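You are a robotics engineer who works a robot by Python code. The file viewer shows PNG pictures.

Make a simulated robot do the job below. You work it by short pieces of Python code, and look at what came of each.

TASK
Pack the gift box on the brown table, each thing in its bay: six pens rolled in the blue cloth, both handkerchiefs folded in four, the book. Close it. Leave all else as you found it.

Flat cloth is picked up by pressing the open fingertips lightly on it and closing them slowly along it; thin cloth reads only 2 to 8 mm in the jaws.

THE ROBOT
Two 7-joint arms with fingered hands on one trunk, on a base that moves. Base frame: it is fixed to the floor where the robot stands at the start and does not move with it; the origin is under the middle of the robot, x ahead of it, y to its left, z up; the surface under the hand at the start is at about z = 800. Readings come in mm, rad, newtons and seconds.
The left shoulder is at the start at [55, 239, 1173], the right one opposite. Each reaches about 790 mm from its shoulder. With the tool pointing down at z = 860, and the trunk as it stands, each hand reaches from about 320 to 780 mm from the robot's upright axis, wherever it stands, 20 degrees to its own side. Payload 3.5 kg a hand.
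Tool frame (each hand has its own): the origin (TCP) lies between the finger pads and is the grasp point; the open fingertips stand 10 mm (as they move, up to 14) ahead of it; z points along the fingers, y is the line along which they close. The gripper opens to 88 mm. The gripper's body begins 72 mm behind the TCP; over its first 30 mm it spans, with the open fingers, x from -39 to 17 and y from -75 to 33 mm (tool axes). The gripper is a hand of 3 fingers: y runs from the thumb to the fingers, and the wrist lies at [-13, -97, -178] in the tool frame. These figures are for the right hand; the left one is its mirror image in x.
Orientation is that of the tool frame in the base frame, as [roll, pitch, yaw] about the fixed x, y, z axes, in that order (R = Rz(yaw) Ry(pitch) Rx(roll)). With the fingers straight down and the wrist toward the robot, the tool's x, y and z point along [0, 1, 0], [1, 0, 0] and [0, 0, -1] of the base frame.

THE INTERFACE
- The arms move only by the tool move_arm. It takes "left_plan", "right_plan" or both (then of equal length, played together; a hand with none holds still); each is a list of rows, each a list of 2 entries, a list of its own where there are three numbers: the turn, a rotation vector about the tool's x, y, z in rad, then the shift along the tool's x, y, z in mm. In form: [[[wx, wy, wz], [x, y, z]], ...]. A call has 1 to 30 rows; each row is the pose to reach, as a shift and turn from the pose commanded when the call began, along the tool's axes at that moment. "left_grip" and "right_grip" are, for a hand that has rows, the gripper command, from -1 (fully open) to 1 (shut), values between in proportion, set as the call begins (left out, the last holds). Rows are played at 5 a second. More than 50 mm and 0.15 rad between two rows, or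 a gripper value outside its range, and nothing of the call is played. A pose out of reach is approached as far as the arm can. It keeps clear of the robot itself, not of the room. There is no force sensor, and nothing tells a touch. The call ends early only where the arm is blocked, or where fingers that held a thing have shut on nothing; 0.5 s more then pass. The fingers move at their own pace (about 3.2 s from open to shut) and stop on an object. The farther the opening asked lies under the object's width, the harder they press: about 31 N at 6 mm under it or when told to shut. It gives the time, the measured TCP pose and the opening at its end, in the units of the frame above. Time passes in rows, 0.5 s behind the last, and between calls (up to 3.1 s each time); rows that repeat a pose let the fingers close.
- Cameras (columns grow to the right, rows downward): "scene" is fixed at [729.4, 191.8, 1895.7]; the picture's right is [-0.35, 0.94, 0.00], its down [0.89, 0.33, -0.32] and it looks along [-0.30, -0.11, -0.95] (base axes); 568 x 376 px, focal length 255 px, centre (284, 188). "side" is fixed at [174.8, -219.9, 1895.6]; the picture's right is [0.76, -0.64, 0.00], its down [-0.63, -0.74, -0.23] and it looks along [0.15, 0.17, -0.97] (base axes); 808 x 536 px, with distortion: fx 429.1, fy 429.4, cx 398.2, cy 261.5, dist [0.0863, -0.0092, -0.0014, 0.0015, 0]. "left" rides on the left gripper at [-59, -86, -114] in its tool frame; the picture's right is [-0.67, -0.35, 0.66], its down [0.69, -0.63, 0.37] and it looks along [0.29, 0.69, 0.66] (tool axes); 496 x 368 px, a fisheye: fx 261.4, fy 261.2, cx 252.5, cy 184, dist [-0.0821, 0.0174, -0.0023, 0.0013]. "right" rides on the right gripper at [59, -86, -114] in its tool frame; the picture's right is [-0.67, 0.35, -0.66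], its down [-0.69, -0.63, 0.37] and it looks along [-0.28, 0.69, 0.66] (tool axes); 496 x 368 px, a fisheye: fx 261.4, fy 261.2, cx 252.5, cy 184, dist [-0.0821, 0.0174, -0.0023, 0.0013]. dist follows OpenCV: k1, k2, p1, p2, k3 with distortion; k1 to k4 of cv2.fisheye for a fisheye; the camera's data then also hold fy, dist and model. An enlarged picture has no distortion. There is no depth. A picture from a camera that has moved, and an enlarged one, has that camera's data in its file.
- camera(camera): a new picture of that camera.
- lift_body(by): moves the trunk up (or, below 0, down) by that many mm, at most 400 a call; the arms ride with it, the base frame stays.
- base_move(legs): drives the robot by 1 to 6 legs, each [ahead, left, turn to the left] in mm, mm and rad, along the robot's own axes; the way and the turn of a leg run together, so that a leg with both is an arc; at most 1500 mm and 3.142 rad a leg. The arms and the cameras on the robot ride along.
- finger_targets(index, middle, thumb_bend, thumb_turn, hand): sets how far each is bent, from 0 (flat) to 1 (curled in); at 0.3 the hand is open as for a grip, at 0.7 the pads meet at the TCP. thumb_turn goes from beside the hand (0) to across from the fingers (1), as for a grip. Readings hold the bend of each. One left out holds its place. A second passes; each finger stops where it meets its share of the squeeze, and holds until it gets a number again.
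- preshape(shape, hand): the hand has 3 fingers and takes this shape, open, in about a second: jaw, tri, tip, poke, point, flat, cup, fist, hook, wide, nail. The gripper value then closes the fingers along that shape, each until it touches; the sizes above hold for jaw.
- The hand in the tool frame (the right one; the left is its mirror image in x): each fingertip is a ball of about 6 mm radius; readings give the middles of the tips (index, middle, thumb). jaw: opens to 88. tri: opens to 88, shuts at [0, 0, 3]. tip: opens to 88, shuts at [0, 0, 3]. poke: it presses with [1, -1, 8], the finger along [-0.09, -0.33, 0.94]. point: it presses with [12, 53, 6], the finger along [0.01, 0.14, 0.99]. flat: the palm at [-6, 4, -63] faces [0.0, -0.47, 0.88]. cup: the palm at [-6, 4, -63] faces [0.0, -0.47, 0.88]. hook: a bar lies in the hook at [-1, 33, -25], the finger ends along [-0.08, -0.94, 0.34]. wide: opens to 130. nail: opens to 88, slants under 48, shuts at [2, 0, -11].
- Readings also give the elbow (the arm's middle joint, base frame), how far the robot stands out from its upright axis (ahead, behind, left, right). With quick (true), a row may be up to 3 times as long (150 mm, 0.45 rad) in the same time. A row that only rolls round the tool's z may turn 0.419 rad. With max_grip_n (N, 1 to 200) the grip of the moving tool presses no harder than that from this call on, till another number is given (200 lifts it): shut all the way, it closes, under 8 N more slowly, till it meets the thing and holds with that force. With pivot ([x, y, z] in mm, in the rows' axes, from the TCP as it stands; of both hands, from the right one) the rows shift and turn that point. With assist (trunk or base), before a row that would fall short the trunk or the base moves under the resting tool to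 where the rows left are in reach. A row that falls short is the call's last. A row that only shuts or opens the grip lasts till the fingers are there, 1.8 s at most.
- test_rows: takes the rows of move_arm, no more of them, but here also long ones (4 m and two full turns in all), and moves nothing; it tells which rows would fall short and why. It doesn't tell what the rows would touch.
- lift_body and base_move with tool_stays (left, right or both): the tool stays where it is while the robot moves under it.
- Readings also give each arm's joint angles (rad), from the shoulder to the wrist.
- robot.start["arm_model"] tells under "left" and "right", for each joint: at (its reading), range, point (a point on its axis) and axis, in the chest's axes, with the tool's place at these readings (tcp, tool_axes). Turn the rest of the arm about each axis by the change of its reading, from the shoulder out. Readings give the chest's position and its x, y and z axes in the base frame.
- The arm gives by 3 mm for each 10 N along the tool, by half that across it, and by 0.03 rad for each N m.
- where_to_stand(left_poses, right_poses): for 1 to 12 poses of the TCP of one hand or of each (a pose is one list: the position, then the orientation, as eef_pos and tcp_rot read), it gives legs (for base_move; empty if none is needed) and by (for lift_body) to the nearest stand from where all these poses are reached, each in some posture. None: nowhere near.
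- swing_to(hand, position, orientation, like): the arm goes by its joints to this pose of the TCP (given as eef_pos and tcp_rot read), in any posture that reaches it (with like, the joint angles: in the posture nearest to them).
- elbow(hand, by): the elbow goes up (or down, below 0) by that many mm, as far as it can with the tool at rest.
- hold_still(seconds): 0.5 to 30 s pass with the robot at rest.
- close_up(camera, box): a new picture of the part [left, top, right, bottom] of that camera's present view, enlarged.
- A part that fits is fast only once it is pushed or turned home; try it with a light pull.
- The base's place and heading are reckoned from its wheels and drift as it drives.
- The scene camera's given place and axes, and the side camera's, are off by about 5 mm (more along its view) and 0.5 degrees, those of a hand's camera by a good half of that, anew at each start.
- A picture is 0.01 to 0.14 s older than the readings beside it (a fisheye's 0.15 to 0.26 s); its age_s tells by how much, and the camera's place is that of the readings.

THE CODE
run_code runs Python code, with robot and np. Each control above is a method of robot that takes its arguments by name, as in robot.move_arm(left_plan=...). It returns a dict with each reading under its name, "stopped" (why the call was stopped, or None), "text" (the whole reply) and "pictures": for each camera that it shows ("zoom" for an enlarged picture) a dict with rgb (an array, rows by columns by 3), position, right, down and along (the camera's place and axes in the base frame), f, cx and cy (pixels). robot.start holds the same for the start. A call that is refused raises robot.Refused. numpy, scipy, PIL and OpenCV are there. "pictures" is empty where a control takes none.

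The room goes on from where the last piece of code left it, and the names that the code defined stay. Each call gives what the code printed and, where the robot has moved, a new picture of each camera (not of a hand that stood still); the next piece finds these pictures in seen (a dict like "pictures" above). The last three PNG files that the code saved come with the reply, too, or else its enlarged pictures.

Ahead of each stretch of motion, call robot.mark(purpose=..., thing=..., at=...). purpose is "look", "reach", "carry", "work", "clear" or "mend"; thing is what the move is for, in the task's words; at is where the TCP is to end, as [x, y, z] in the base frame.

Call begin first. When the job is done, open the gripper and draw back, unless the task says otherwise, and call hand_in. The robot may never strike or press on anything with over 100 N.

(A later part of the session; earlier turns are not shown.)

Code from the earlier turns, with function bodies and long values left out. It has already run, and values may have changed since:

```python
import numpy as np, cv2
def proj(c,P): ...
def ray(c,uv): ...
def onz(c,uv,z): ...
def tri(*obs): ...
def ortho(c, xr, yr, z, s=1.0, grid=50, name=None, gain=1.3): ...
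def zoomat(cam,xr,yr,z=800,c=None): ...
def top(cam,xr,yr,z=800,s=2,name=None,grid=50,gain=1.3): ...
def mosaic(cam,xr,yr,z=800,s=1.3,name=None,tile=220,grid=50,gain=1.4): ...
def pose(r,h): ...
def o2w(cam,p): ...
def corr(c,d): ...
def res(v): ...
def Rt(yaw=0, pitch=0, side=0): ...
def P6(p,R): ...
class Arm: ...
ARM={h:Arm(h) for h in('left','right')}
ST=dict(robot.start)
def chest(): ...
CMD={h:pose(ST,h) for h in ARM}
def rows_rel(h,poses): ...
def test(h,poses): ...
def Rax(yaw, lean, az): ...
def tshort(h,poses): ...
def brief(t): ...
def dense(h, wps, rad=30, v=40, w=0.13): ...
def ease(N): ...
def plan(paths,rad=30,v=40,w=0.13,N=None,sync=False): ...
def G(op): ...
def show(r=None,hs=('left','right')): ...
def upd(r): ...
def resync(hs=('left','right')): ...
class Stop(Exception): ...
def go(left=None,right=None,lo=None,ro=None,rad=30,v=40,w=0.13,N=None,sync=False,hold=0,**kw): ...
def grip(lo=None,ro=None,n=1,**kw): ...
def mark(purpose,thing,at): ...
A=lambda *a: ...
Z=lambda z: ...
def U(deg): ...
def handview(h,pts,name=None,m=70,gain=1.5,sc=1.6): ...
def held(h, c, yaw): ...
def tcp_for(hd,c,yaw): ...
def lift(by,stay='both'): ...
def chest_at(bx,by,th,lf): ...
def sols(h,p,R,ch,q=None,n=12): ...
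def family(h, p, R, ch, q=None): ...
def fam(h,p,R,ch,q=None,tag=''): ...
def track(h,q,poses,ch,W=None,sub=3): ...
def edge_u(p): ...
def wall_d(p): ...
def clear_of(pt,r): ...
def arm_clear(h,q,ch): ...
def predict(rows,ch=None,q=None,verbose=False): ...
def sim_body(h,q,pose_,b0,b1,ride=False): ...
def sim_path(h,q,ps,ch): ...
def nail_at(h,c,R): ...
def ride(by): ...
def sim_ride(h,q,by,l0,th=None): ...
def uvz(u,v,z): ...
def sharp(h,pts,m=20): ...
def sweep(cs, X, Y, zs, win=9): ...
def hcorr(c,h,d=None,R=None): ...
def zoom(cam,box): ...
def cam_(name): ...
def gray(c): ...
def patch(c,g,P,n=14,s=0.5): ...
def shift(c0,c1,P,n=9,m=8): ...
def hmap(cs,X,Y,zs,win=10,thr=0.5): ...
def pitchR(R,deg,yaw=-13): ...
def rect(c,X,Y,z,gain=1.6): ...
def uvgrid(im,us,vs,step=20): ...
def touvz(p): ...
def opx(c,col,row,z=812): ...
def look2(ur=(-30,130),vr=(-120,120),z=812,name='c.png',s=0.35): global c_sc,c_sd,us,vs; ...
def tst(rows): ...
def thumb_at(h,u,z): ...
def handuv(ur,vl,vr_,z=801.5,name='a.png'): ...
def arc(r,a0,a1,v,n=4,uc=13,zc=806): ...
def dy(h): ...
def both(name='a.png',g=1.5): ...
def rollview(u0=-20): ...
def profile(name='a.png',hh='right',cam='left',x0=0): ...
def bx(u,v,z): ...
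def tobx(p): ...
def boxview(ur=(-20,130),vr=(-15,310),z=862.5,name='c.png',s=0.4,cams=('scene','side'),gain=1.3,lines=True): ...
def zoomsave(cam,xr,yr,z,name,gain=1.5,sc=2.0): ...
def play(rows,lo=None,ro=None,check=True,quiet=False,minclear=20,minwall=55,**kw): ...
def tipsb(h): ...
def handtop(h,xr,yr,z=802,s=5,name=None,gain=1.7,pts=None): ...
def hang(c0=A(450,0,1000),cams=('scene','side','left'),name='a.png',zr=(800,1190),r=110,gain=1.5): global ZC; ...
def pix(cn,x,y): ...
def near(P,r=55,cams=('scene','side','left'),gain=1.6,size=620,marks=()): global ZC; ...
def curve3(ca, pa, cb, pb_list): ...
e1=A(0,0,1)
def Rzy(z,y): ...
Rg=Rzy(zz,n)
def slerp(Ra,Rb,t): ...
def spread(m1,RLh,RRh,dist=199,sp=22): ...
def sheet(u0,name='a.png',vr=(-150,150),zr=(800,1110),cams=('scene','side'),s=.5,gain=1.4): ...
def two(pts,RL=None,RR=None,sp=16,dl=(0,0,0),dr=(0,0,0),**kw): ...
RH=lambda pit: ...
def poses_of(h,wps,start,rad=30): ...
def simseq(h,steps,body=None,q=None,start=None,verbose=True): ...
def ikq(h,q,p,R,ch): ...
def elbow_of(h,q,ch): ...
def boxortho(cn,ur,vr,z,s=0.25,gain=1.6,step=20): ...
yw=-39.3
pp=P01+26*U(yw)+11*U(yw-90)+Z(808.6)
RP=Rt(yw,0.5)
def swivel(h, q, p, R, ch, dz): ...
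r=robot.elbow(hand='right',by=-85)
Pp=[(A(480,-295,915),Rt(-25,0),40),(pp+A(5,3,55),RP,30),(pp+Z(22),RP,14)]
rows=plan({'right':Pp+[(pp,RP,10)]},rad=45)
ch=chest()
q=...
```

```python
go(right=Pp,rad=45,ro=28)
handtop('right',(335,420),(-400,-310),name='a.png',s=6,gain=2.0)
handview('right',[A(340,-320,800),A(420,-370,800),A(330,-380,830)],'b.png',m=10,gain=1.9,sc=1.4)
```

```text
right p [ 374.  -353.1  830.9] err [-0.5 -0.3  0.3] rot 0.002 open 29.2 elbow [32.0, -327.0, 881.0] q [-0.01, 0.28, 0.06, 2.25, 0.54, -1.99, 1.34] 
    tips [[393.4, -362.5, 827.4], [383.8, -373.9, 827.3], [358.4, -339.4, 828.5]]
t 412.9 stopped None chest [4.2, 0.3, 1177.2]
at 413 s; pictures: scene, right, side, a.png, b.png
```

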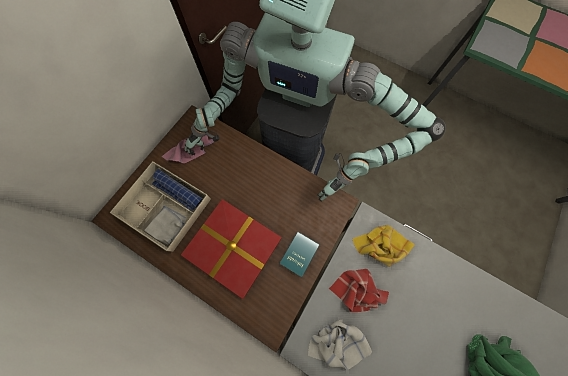

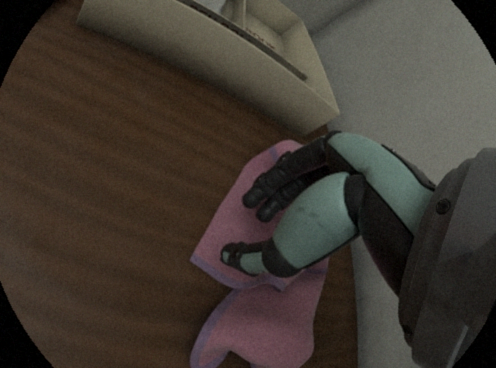

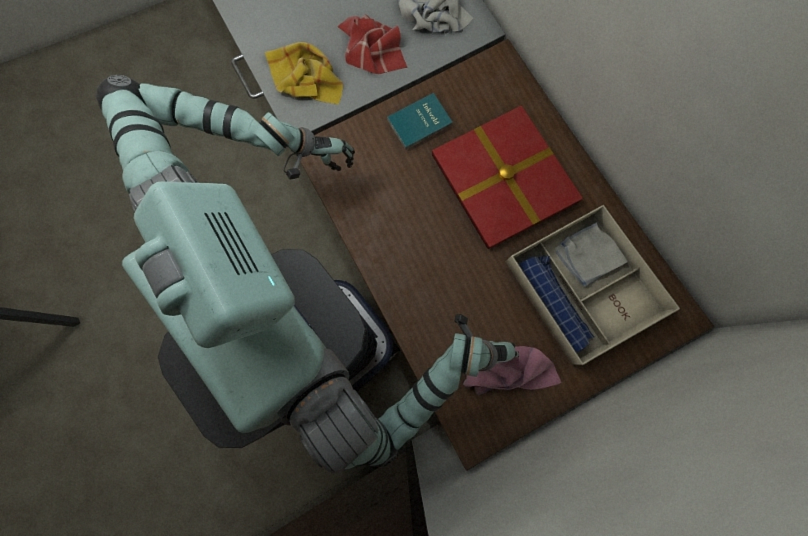

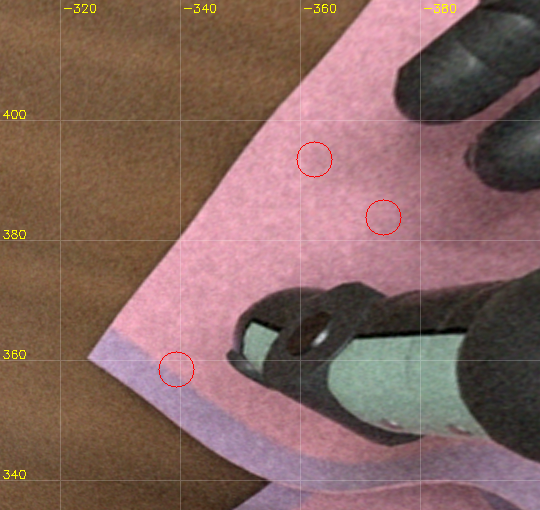

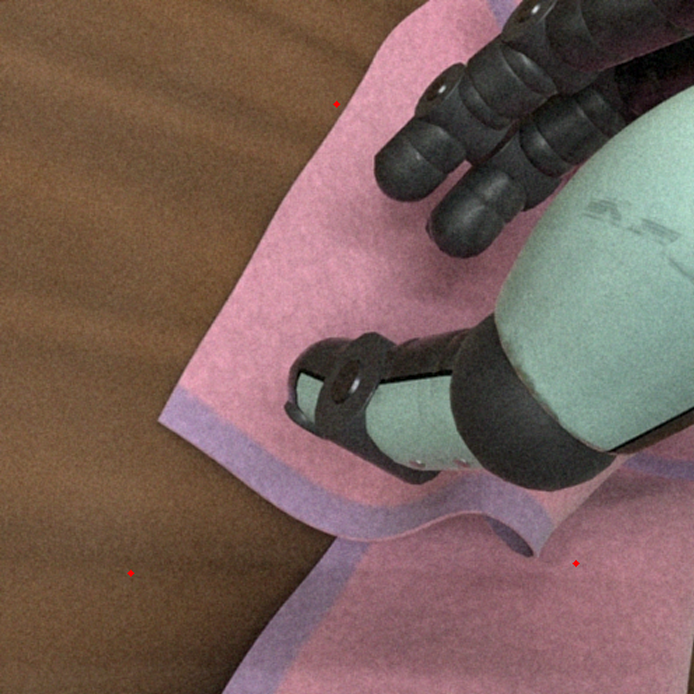

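```python
pp2=pp+2*U(yw+90)-0.5*U(yw); pp2[2]=808.4; RP=Rt(yw,0.8)
go(right=[(pp2,RP,8)],hold=1)
go(right=[(pp2+6*U(yw),None,1.2)],ro=0,N=6,hold=7,max_grip_n=6)
print(dy('right'))
handview('right',[pp2+A(-20,15,-6),pp2+A(20,-15,8)],'b.png',m=14,gain=1.9,sc=1.3)
```

```text
right p [ 375.3 -351.1  810. ] err [-0.  -0.2  1.6] rot 0.005 open 29.6 elbow [24.0, -331.0, 883.0] q [-0.04, 0.3, 0.01, 2.2, 0.47, -1.89, 1.34] 
    tips [[394.7, -360.5, 806.6], [385.1, -371.9, 806.5], [359.2, -339.0, 807.8]]
t 413.8 stopped None chest [3.9, 0.5, 1177.3]
right p [ 379.6 -354.3  810.6] err [-0.4  0.4  2.2] rot 0.005 open 0.0 elbow [28.0, -333.0, 883.0] q [-0.02, 0.31, 0.02, 2.18, 0.48, -1.89, 1.33] 
    tips [[386.0, -351.7, 805.7], [374.1, -361.0, 806.6], [373.7, -348.0, 807.4]]
t 418.6 stopped None chest [3.7, 0.8, 1177.2]
(np.float64(10.2), np.float64(14.8))
at 419 s; pictures: scene, right, side, b.png
```

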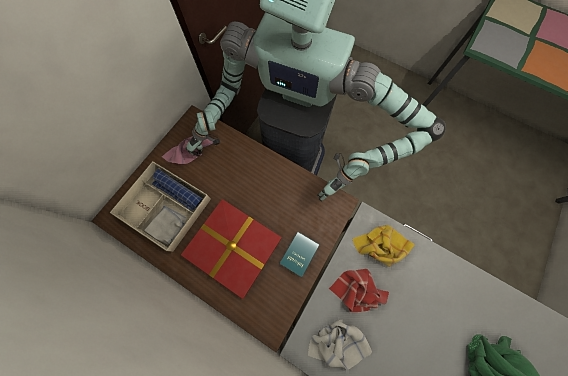

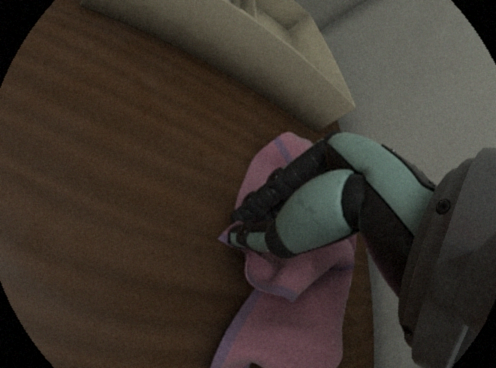

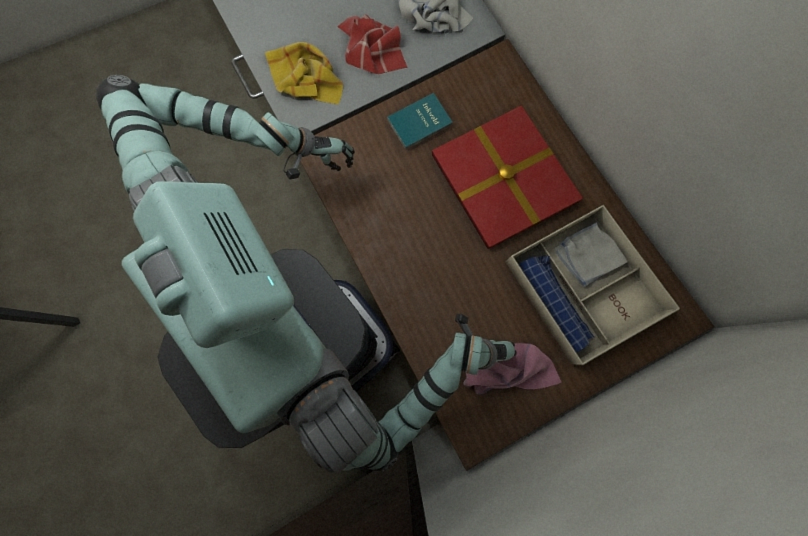

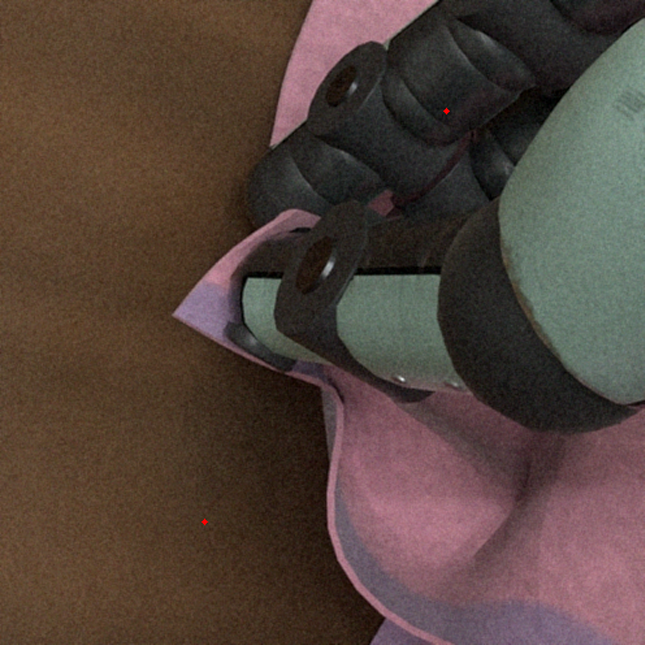

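```python
pc=CMD['right'][0]
for pit,tgt in[(20,A(450,0,1180)),(35,A(450,0,1180))]:
    Pl_=[(pc+A(16,12,50),Rt(-30,2),16),(A(445,-200,990),Rt(20,8),32),(tgt,Rt(80,pit),38)]
    rows=plan({'right':Pl_},rad=40); print(len(rows['right']),tst(rows)); predict(rows,verbose=True)
```

```text
20 OK
right table/wall clearance [ 57. 143.] end elbow [ 336. -244. 1061.] q [ 1.19  0.23 -0.05  1.81  2.03 -2.21  0.58] max err 0.2
21 OK
right table/wall clearance [ 57. 143.] end elbow [ 310. -232. 1014.] q [ 1.03  0.13  0.07  1.9   1.92 -2.02  0.37] max err 0.2
at 419 s; pictures: scene, side
```

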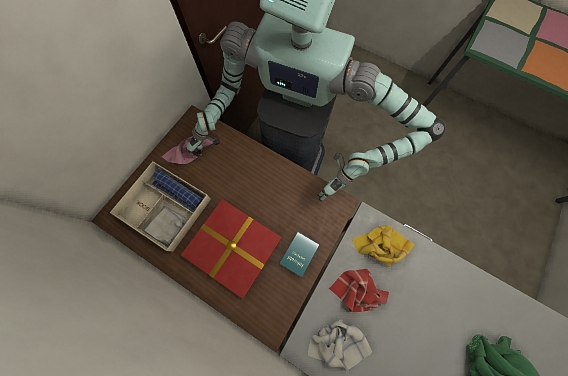

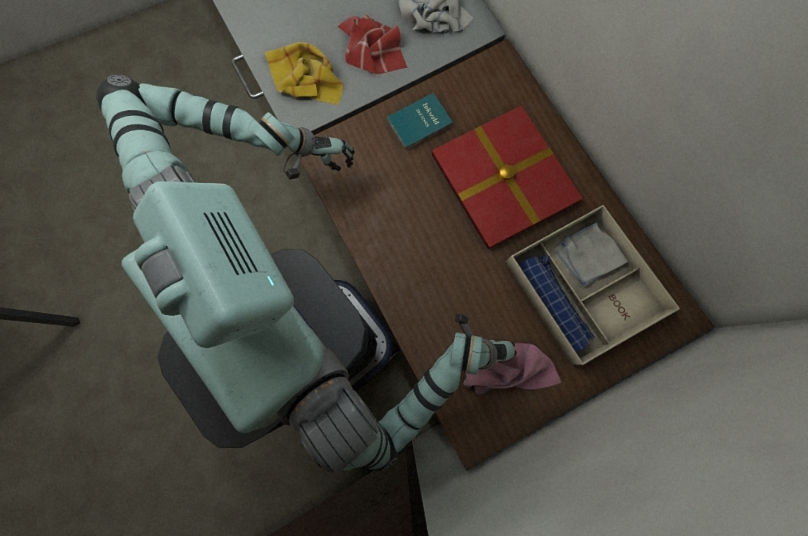

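```python
Pl_=[(pc+A(16,12,50),Rt(-30,2),16),(A(445,-200,990),Rt(20,8),32),(A(450,0,1180),Rt(80,20),38)]
LP=[(A(410,215,925),Rt(2,0,-38),30),(A(415,140,980),Rg,25)]
rows=plan({'right':Pl_,'left':LP},rad=40); print(len(rows['right']),tst(rows)); predict(rows,verbose=True)
mark('work','pink handkerchief',A(450,0,1180))
go(right=Pl_,left=LP,rad=40,lo=28)
print(dy('right'))
hang(A(450,10,0),gain=1.8)
```

```text
20 OK
right table/wall clearance [ 57. 143.] end elbow [ 336. -244. 1061.] q [ 1.19  0.23 -0.05  1.81  2.03 -2.21  0.58] max err 0.2
left table/wall clearance [145. 757.] end elbow [ -3. 362. 898.] q [-0.15  0.43 -0.21  2.39  0.45 -0.63  1.75] max err 0.3
left p [415.  140.2 980.4] err [0.  0.2 0.4] rot 0.005 open 25.7 elbow [-4.0, 363.0, 899.0] q [-0.16, 0.44, -0.21, 2.39, 0.46, -0.62, 1.74] 
    tips [[434.8, 146.4, 985.2], [433.5, 147.1, 971.0], [399.3, 127.9, 980.6]]
right p [ 450.1    0.2 1179.9] err [ 0.1  0.2 -0.1] rot 0.003 open 0.0 elbow [337.0, -247.0, 1060.0] q [1.18, 0.24, -0.06, 1.82, 2.03, -2.2, 0.59] 
    tips [[445.2, 5.1, 1178.4], [458.9, -0.1, 1176.1], [449.2, -6.3, 1174.5]]
t 423.1 stopped None chest [5.0, 0.3, 1176.7]
(np.float64(9.6), np.float64(14.4))
at 424 s; pictures: scene, right, left, side, a.png, b.png, c.png
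```

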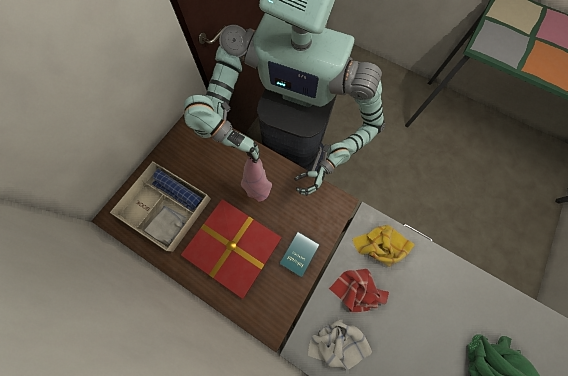

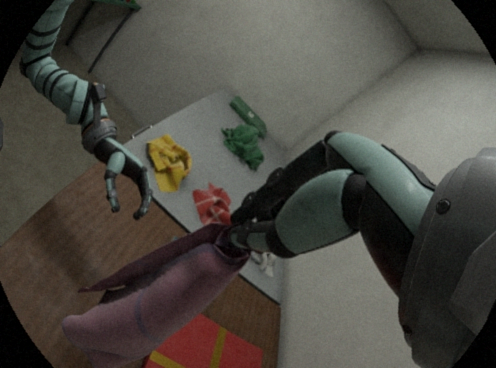

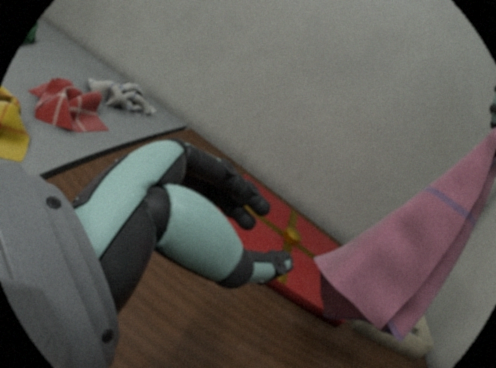

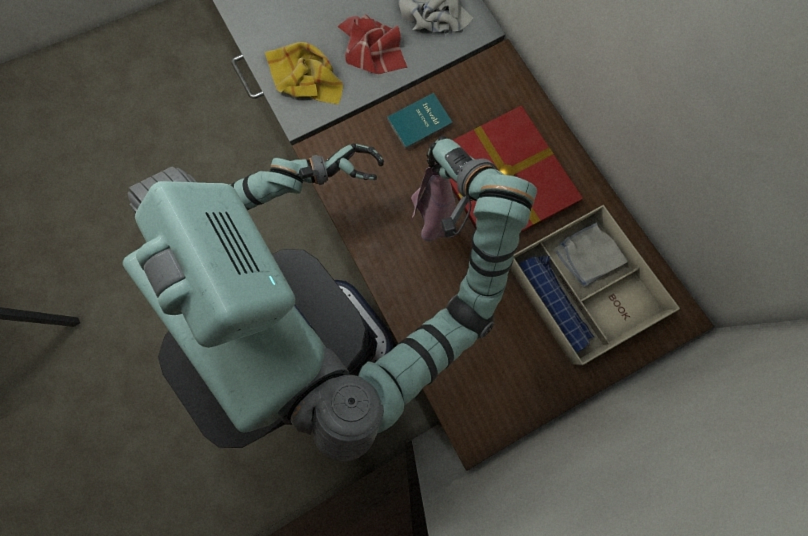

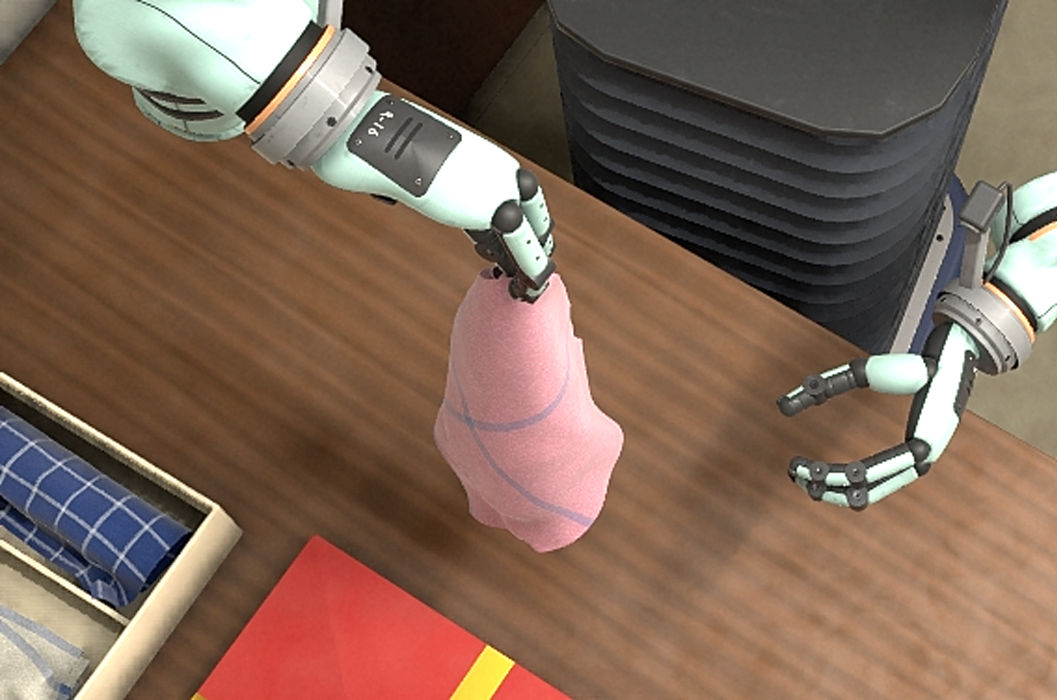

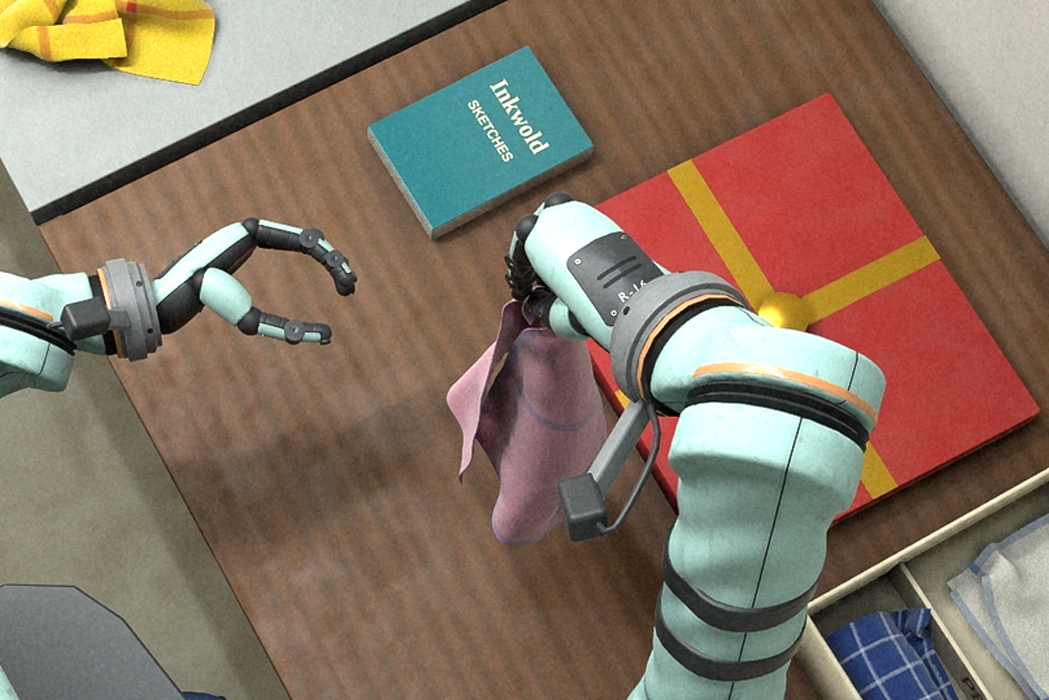

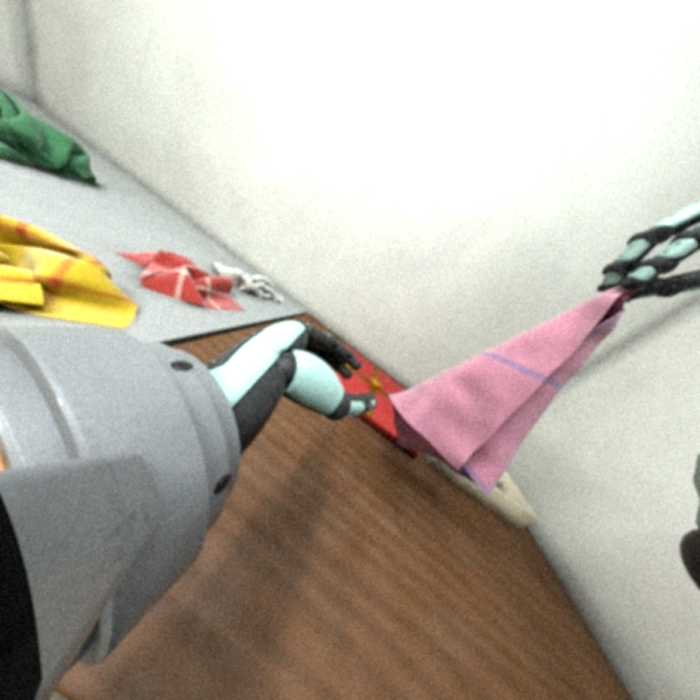

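```python
near(A(420,15,955),70,cams=('side','left','right'),gain=2.0,size=680)
ZC1=dict(ZC)
```

```text
at 427 s; pictures: a.png, b.png, c.png
```

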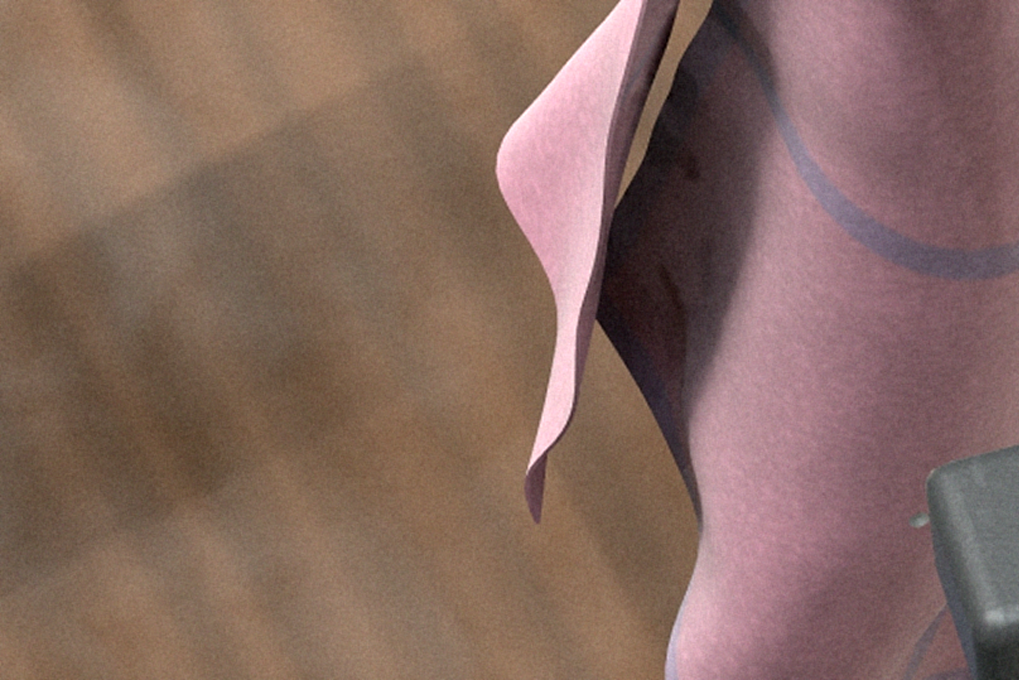

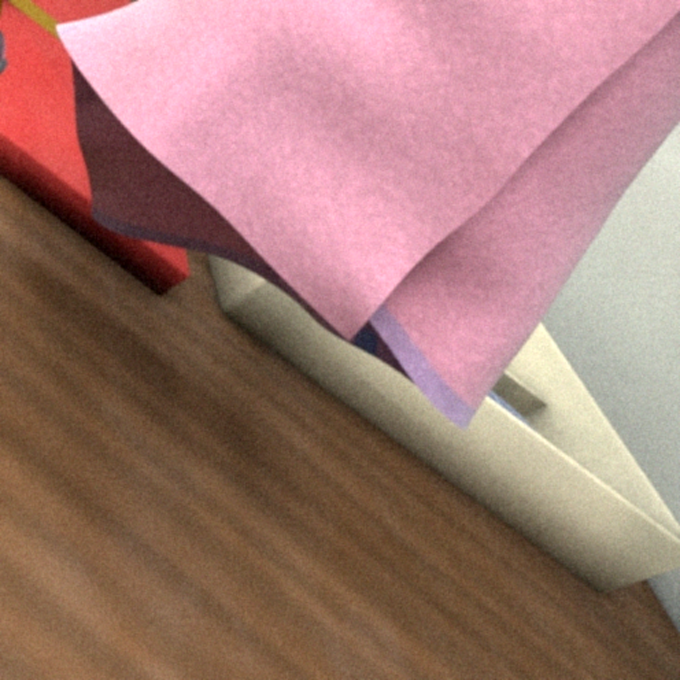

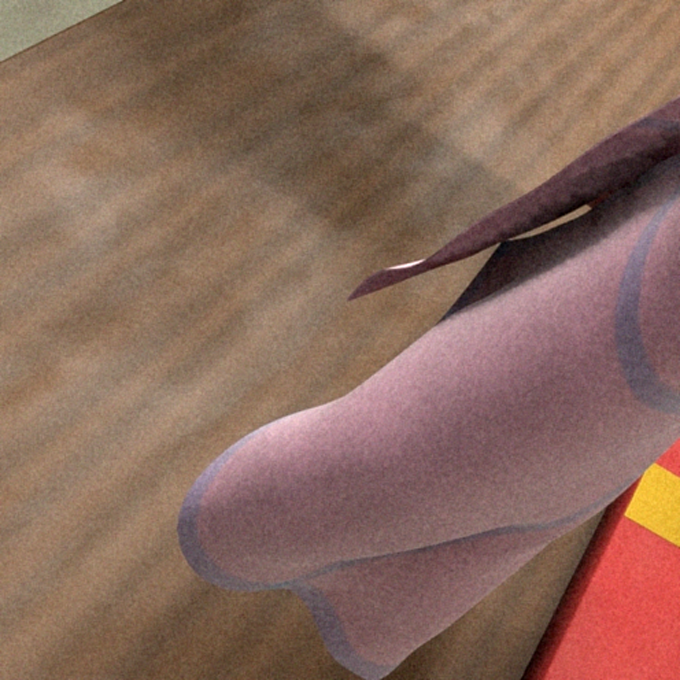

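```python
print('corner',tri(pix('side',537,524),pix('left',351,340),pix('right',348,301)))
print('lobe',tri(pix('side',497,165),pix('left',57,26)))
hem_s=[(537,524),(526,478),(560,438),(577,400),(584,310),(603,220),(610,120),(640,0)]
for p in[(385,298),(430,250),(480,208),(560,120),(640,50)]: print('hem',curve3('left',p,'side',hem_s))
bot_s=[(537,524),(526,478),(548,400),(557,320),(545,265),(510,205),(497,165)]
for p in[(310,300),(270,258),(230,218),(160,160),(100,90)]: print('bot',curve3('left',p,'side',bot_s))
```

```text
corner (array([401.1,  -9.7, 961.5]), [1.4, 0.4, 1.2])
lobe (array([453.7,  57.1, 949.8]), [19.1, 19.1])
hem (array([403.2,  -6.8, 975.7]), 0.0, array([530.25, 473.  ]))
hem (array([408.1,  -8.2, 991.3]), 0.0, array([564.25, 428.5 ]))
hem (array([ 410.2,   -8. , 1007. ]), 0.1, array([578.167, 385.   ]))
hem (array([ 414.7,   -3.5, 1034.6]), 0.0, array([590.333, 280.   ]))
hem (array([ 417.2,   -1.9, 1056.9]), 0.0, array([603.875, 207.5  ]))
bot (array([408.1,  -1.9, 959.7]), 0.1, array([529.667, 465.   ]))
bot (array([417.7,   4.9, 957.7]), 0.0, array([548., 400.]))
bot (array([426.6,  13.5, 955.9]), 0.1, array([555.875, 330.   ]))
bot (array([435.4,  35.5, 954.5]), 0.0, array([508.375, 200.   ]))
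bot (array([445.8,  48.1, 950.7]), 8.4, array([497., 165.]))
at 427 s; pictures: none, as the robot has not moved
```

```python
for yaw,pit,tg in[(-15,20,A(465,-5,1180)),(-15,30,A(475,-5,1180)),(-15,10,A(475,-5,1180))]:
    rows=plan({'right':[(tg,Rt(yaw,pit),20)]},w=0.1); print(len(rows['right']),tst(rows)); predict(rows,verbose=True)
```

```text
18 OK
right table/wall clearance [202. 255.] end elbow [ 349. -262. 1284.] q [ 1.9   0.59 -1.14  1.94  2.08 -2.69  2.92] max err 0.3
19 OK
right table/wall clearance [193. 258.] end elbow [ 346. -257. 1294.] q [ 1.95  0.58 -1.27  1.99  1.93 -2.66  2.96] max err 0.4
19 OK
right table/wall clearance [207. 253.] end elbow [ 351. -265. 1276.] q [ 1.87  0.59 -1.06  1.82  2.1  -2.58  2.73] max err 0.2
at 427 s; pictures: scene, side
```

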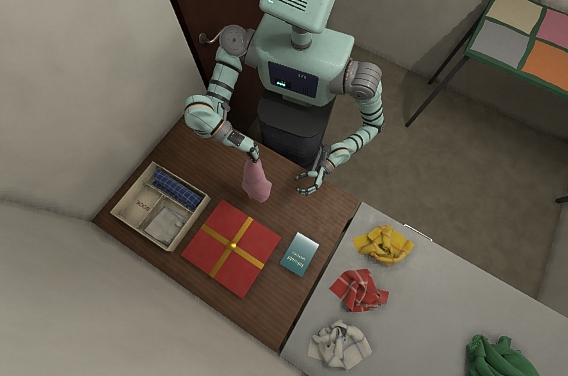

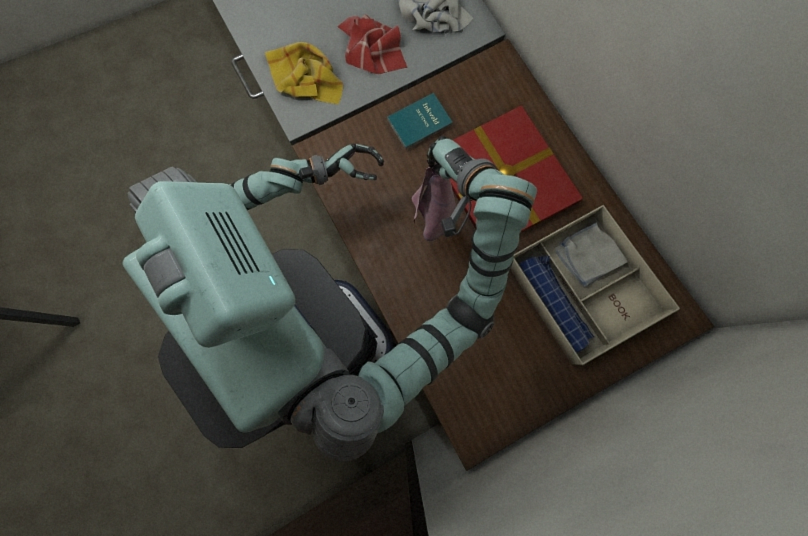

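```python
go(right=[(A(470,-5,1180),Rt(-10,16),20)],w=0.11)
print(dy('right'))
r=robot.hold_still(seconds=1.0); upd(r)
near(A(460,45,965),65,cams=('scene','left','right'),gain=1.8,size=680)
```

```text
right p [ 470.3   -5.2 1180.1] err [ 0.3 -0.2  0.1] rot 0.004 open 0.0 elbow [344.0, -278.0, 1293.0] q [1.92, 0.65, -1.16, 1.94, 1.92, -2.39, 2.62] 
    tips [[476.0, 0.2, 1177.0], [469.8, -14.0, 1176.2], [463.6, -2.8, 1174.9]]
t 430.5 stopped None chest [4.4, 0.3, 1177.7]
(np.float64(10.0), np.float64(15.0))
at 432 s; pictures: scene, right, side, a.png, b.png, c.png
```

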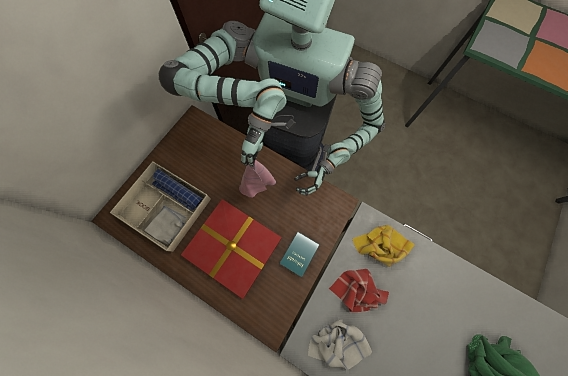

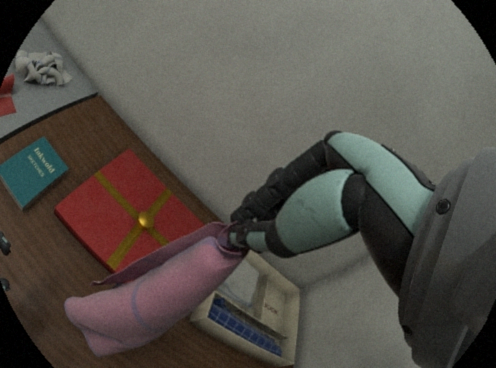

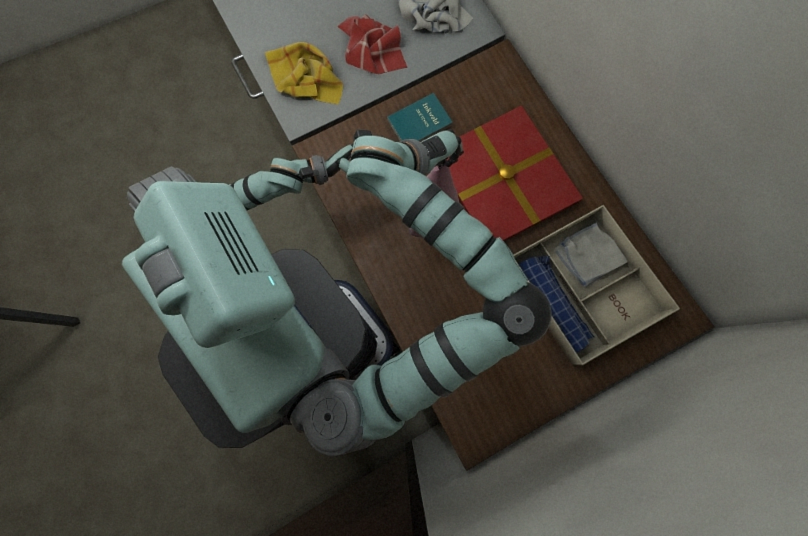

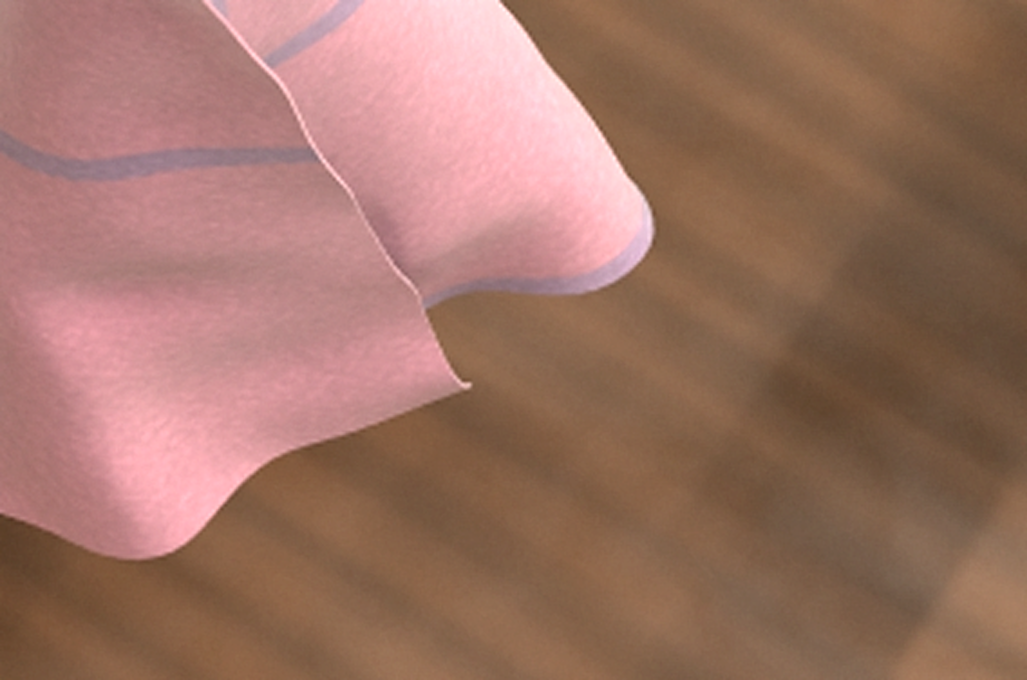

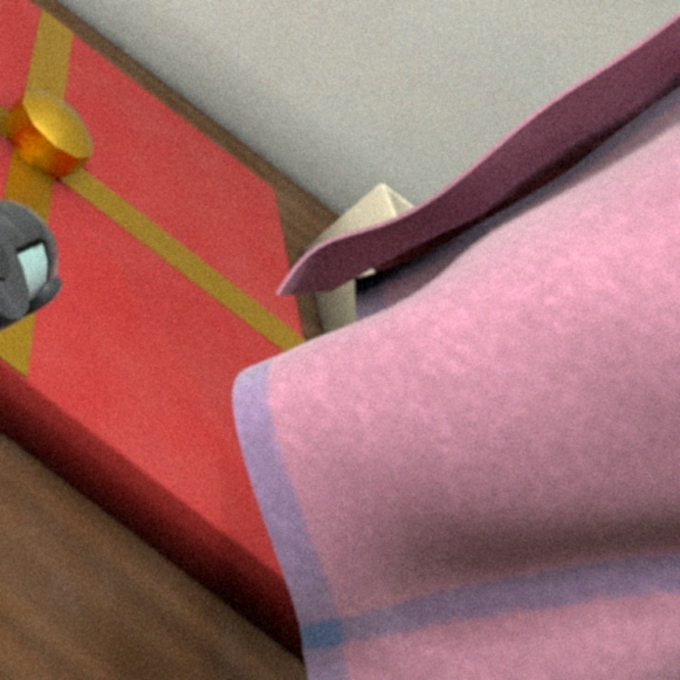

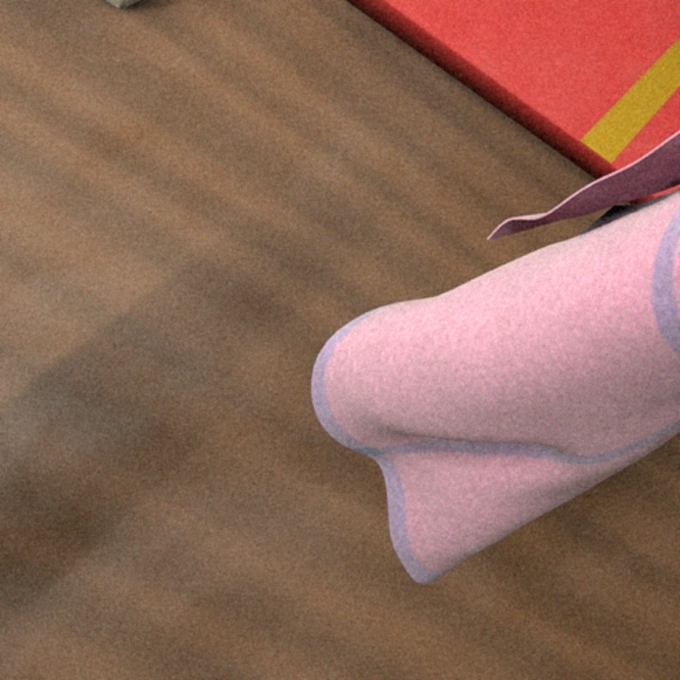

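```python
Cc=tri(pix('scene',471,386),pix('left',278,294),pix('right',488,239)); print('corner',Cc)
print('lobe',tri(pix('scene',650,240),pix('left',236,385),pix('right',345,328)))
hem_l=[(278,294),(300,258),(335,238),(400,218),(450,183),(520,125),(600,72),(680,15)]
for p in[(450,365),(428,315),(400,268),(355,200),(318,152)]: print('hem',curve3('scene',p,'left',hem_l))
z=ZC['scene']
for p in[(420,405),(350,432),(280,455)]: print('bot',onz(z,np.array(p)/z['s'],958).round(1))
lob_l=[(236,385),(280,355),(380,312),(450,270),(540,205),(680,120)]
lob_r=[(345,328),(380,308),(440,293),(520,255),(600,228),(680,195)]
for p in lob_l[1:5]: print('lobe ridge',curve3('left',p,'right',lob_r))
```

```text
corner (array([467.9,  38. , 959.1]), [0.5, 1.8, 1.4])
lobe (array([432.7,  58.6, 960.2]), [1.8, 1.3, 2.5])
hem (array([469.8,  35.6, 973. ]), 0.0, array([327.708, 242.167]))
hem (array([467. ,  31.3, 988.7]), 0.0, array([408.333, 212.167]))
hem (array([ 468.7,   28.5, 1015.8]), 0.1, array([526.667, 120.583]))
hem (array([ 469.8,   23.2, 1046.5]), 0.6, array([680.,  15.]))
hem (array([ 468.3,   18.3, 1048.1]), 5.5, array([680.,  15.]))
bot [474.6  30.8 958. ]
bot [483.9  20.9 958. ]
bot [492.5  10.7 958. ]
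lobe ridge (array([449.8,  41.9, 958.1]), 0.7, array([437.5  , 293.625]))
lobe ridge (array([443.1,  43.3, 980.3]), 1.7, array([440., 293.]))
lobe ridge (array([438.9,  45.2, 995.6]), 1.6, array([440., 293.]))
lobe ridge (array([ 433.9,   48.2, 1014.4]), 0.9, array([437.5  , 293.625]))
at 432 s; pictures: none, as the robot has not moved
```

```python
C=A(468,38,959); e2=U(-72); n=U(18); sl=8
zz=e2*np.cos(np.radians(sl))-e1*np.sin(np.radians(sl)); Rg=Rzy(zz,n)
pg=C+7*e2+14*e1+5*n
mark('reach','pink handkerchief',pg)
go(left=[(pg-60*zz,Rg,22),(pg-20*zz,Rg,10)],lo=19)
print(tipsb('left').round(1))
near(C+A(0,0,10),42,cams=('scene','left','right'),gain=1.8,size=640,marks=[C])
```

```text
left p [468.8  51.3 975.7] err [ 0.  -0.4 -0.1] rot 0.008 open 18.3 elbow [97.0, 343.0, 891.0] q [0.17, 0.4, -0.38, 2.14, 0.54, -0.63, 1.7] 
    tips [[483.8, 52.2, 979.6], [484.7, 54.7, 966.9], [454.2, 43.4, 974.7]]
t 434.3 stopped None chest [4.8, 0.3, 1177.7]
[[483.8  52.2 979.6]
 [484.7  54.7 966.9]
 [454.2  43.4 974.7]]
at 434 s; pictures: scene, left, side, a.png, b.png, c.png
```

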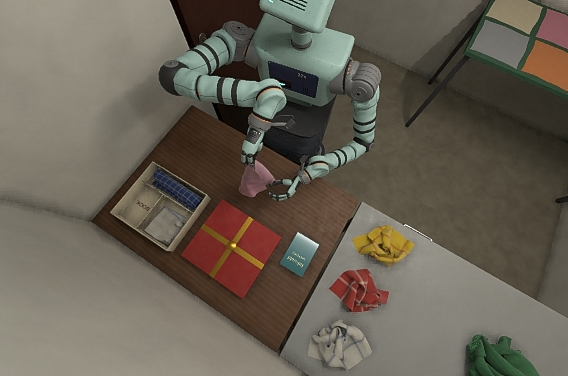

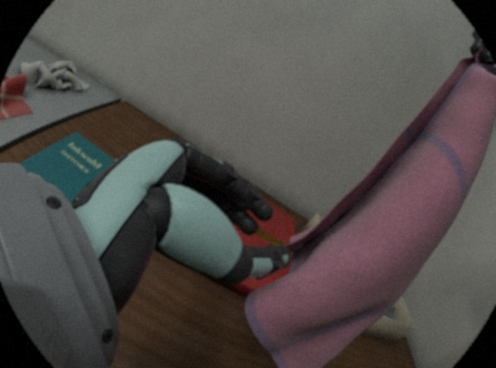

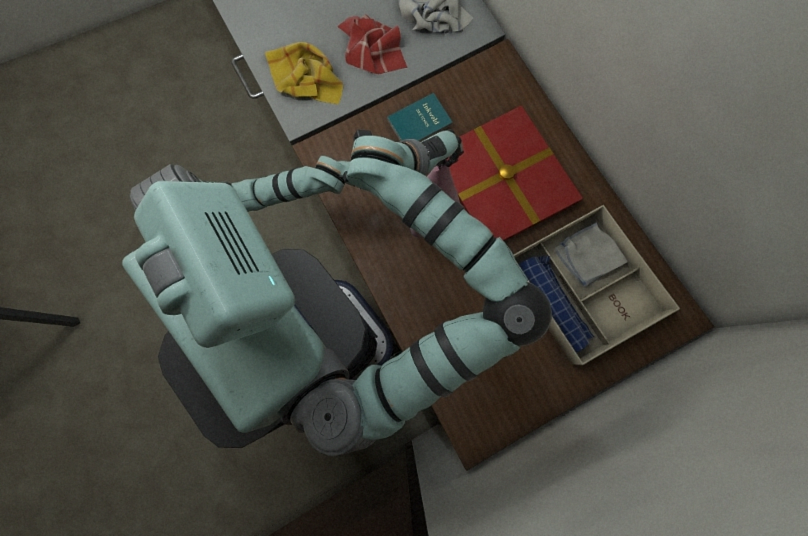

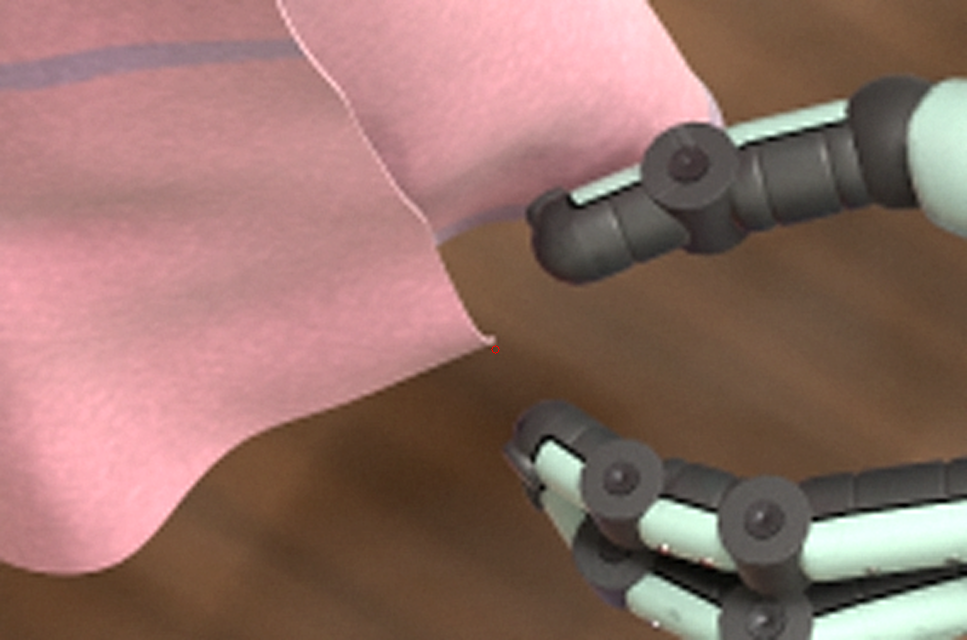

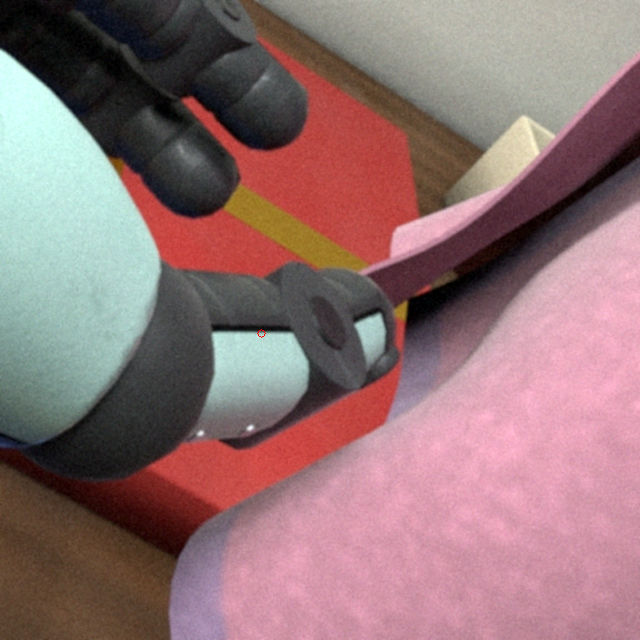

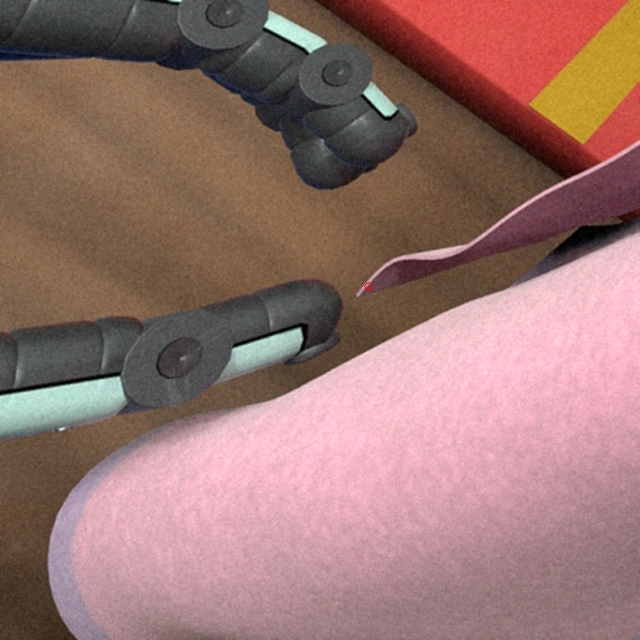

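```python
pg=C+9.5*e2+14*e1+4*n
go(left=[(pg,Rg,7)],hold=1,quiet=True)
grip(lo=0,n=6,max_grip_n=6)
print(dy('left'))
near(C+A(5,-8,10),42,cams=('scene','left','right'),gain=1.8,size=640)
```

```text
left p [474.3  30.  973.1] err [-0.4 -0.2  0.1] rot 0.008 open 0.0 elbow [104.0, 321.0, 885.0] q [0.19, 0.32, -0.4, 2.1, 0.49, -0.65, 1.69] 
    tips [[479.2, 26.5, 978.3], [476.6, 27.4, 963.7], [469.5, 25.2, 973.7]]
t 438.1 stopped None chest [4.8, 0.3, 1177.7]
(np.float64(8.5), np.float64(14.7))
at 438 s; pictures: scene, left, side, a.png, b.png, c.png
```

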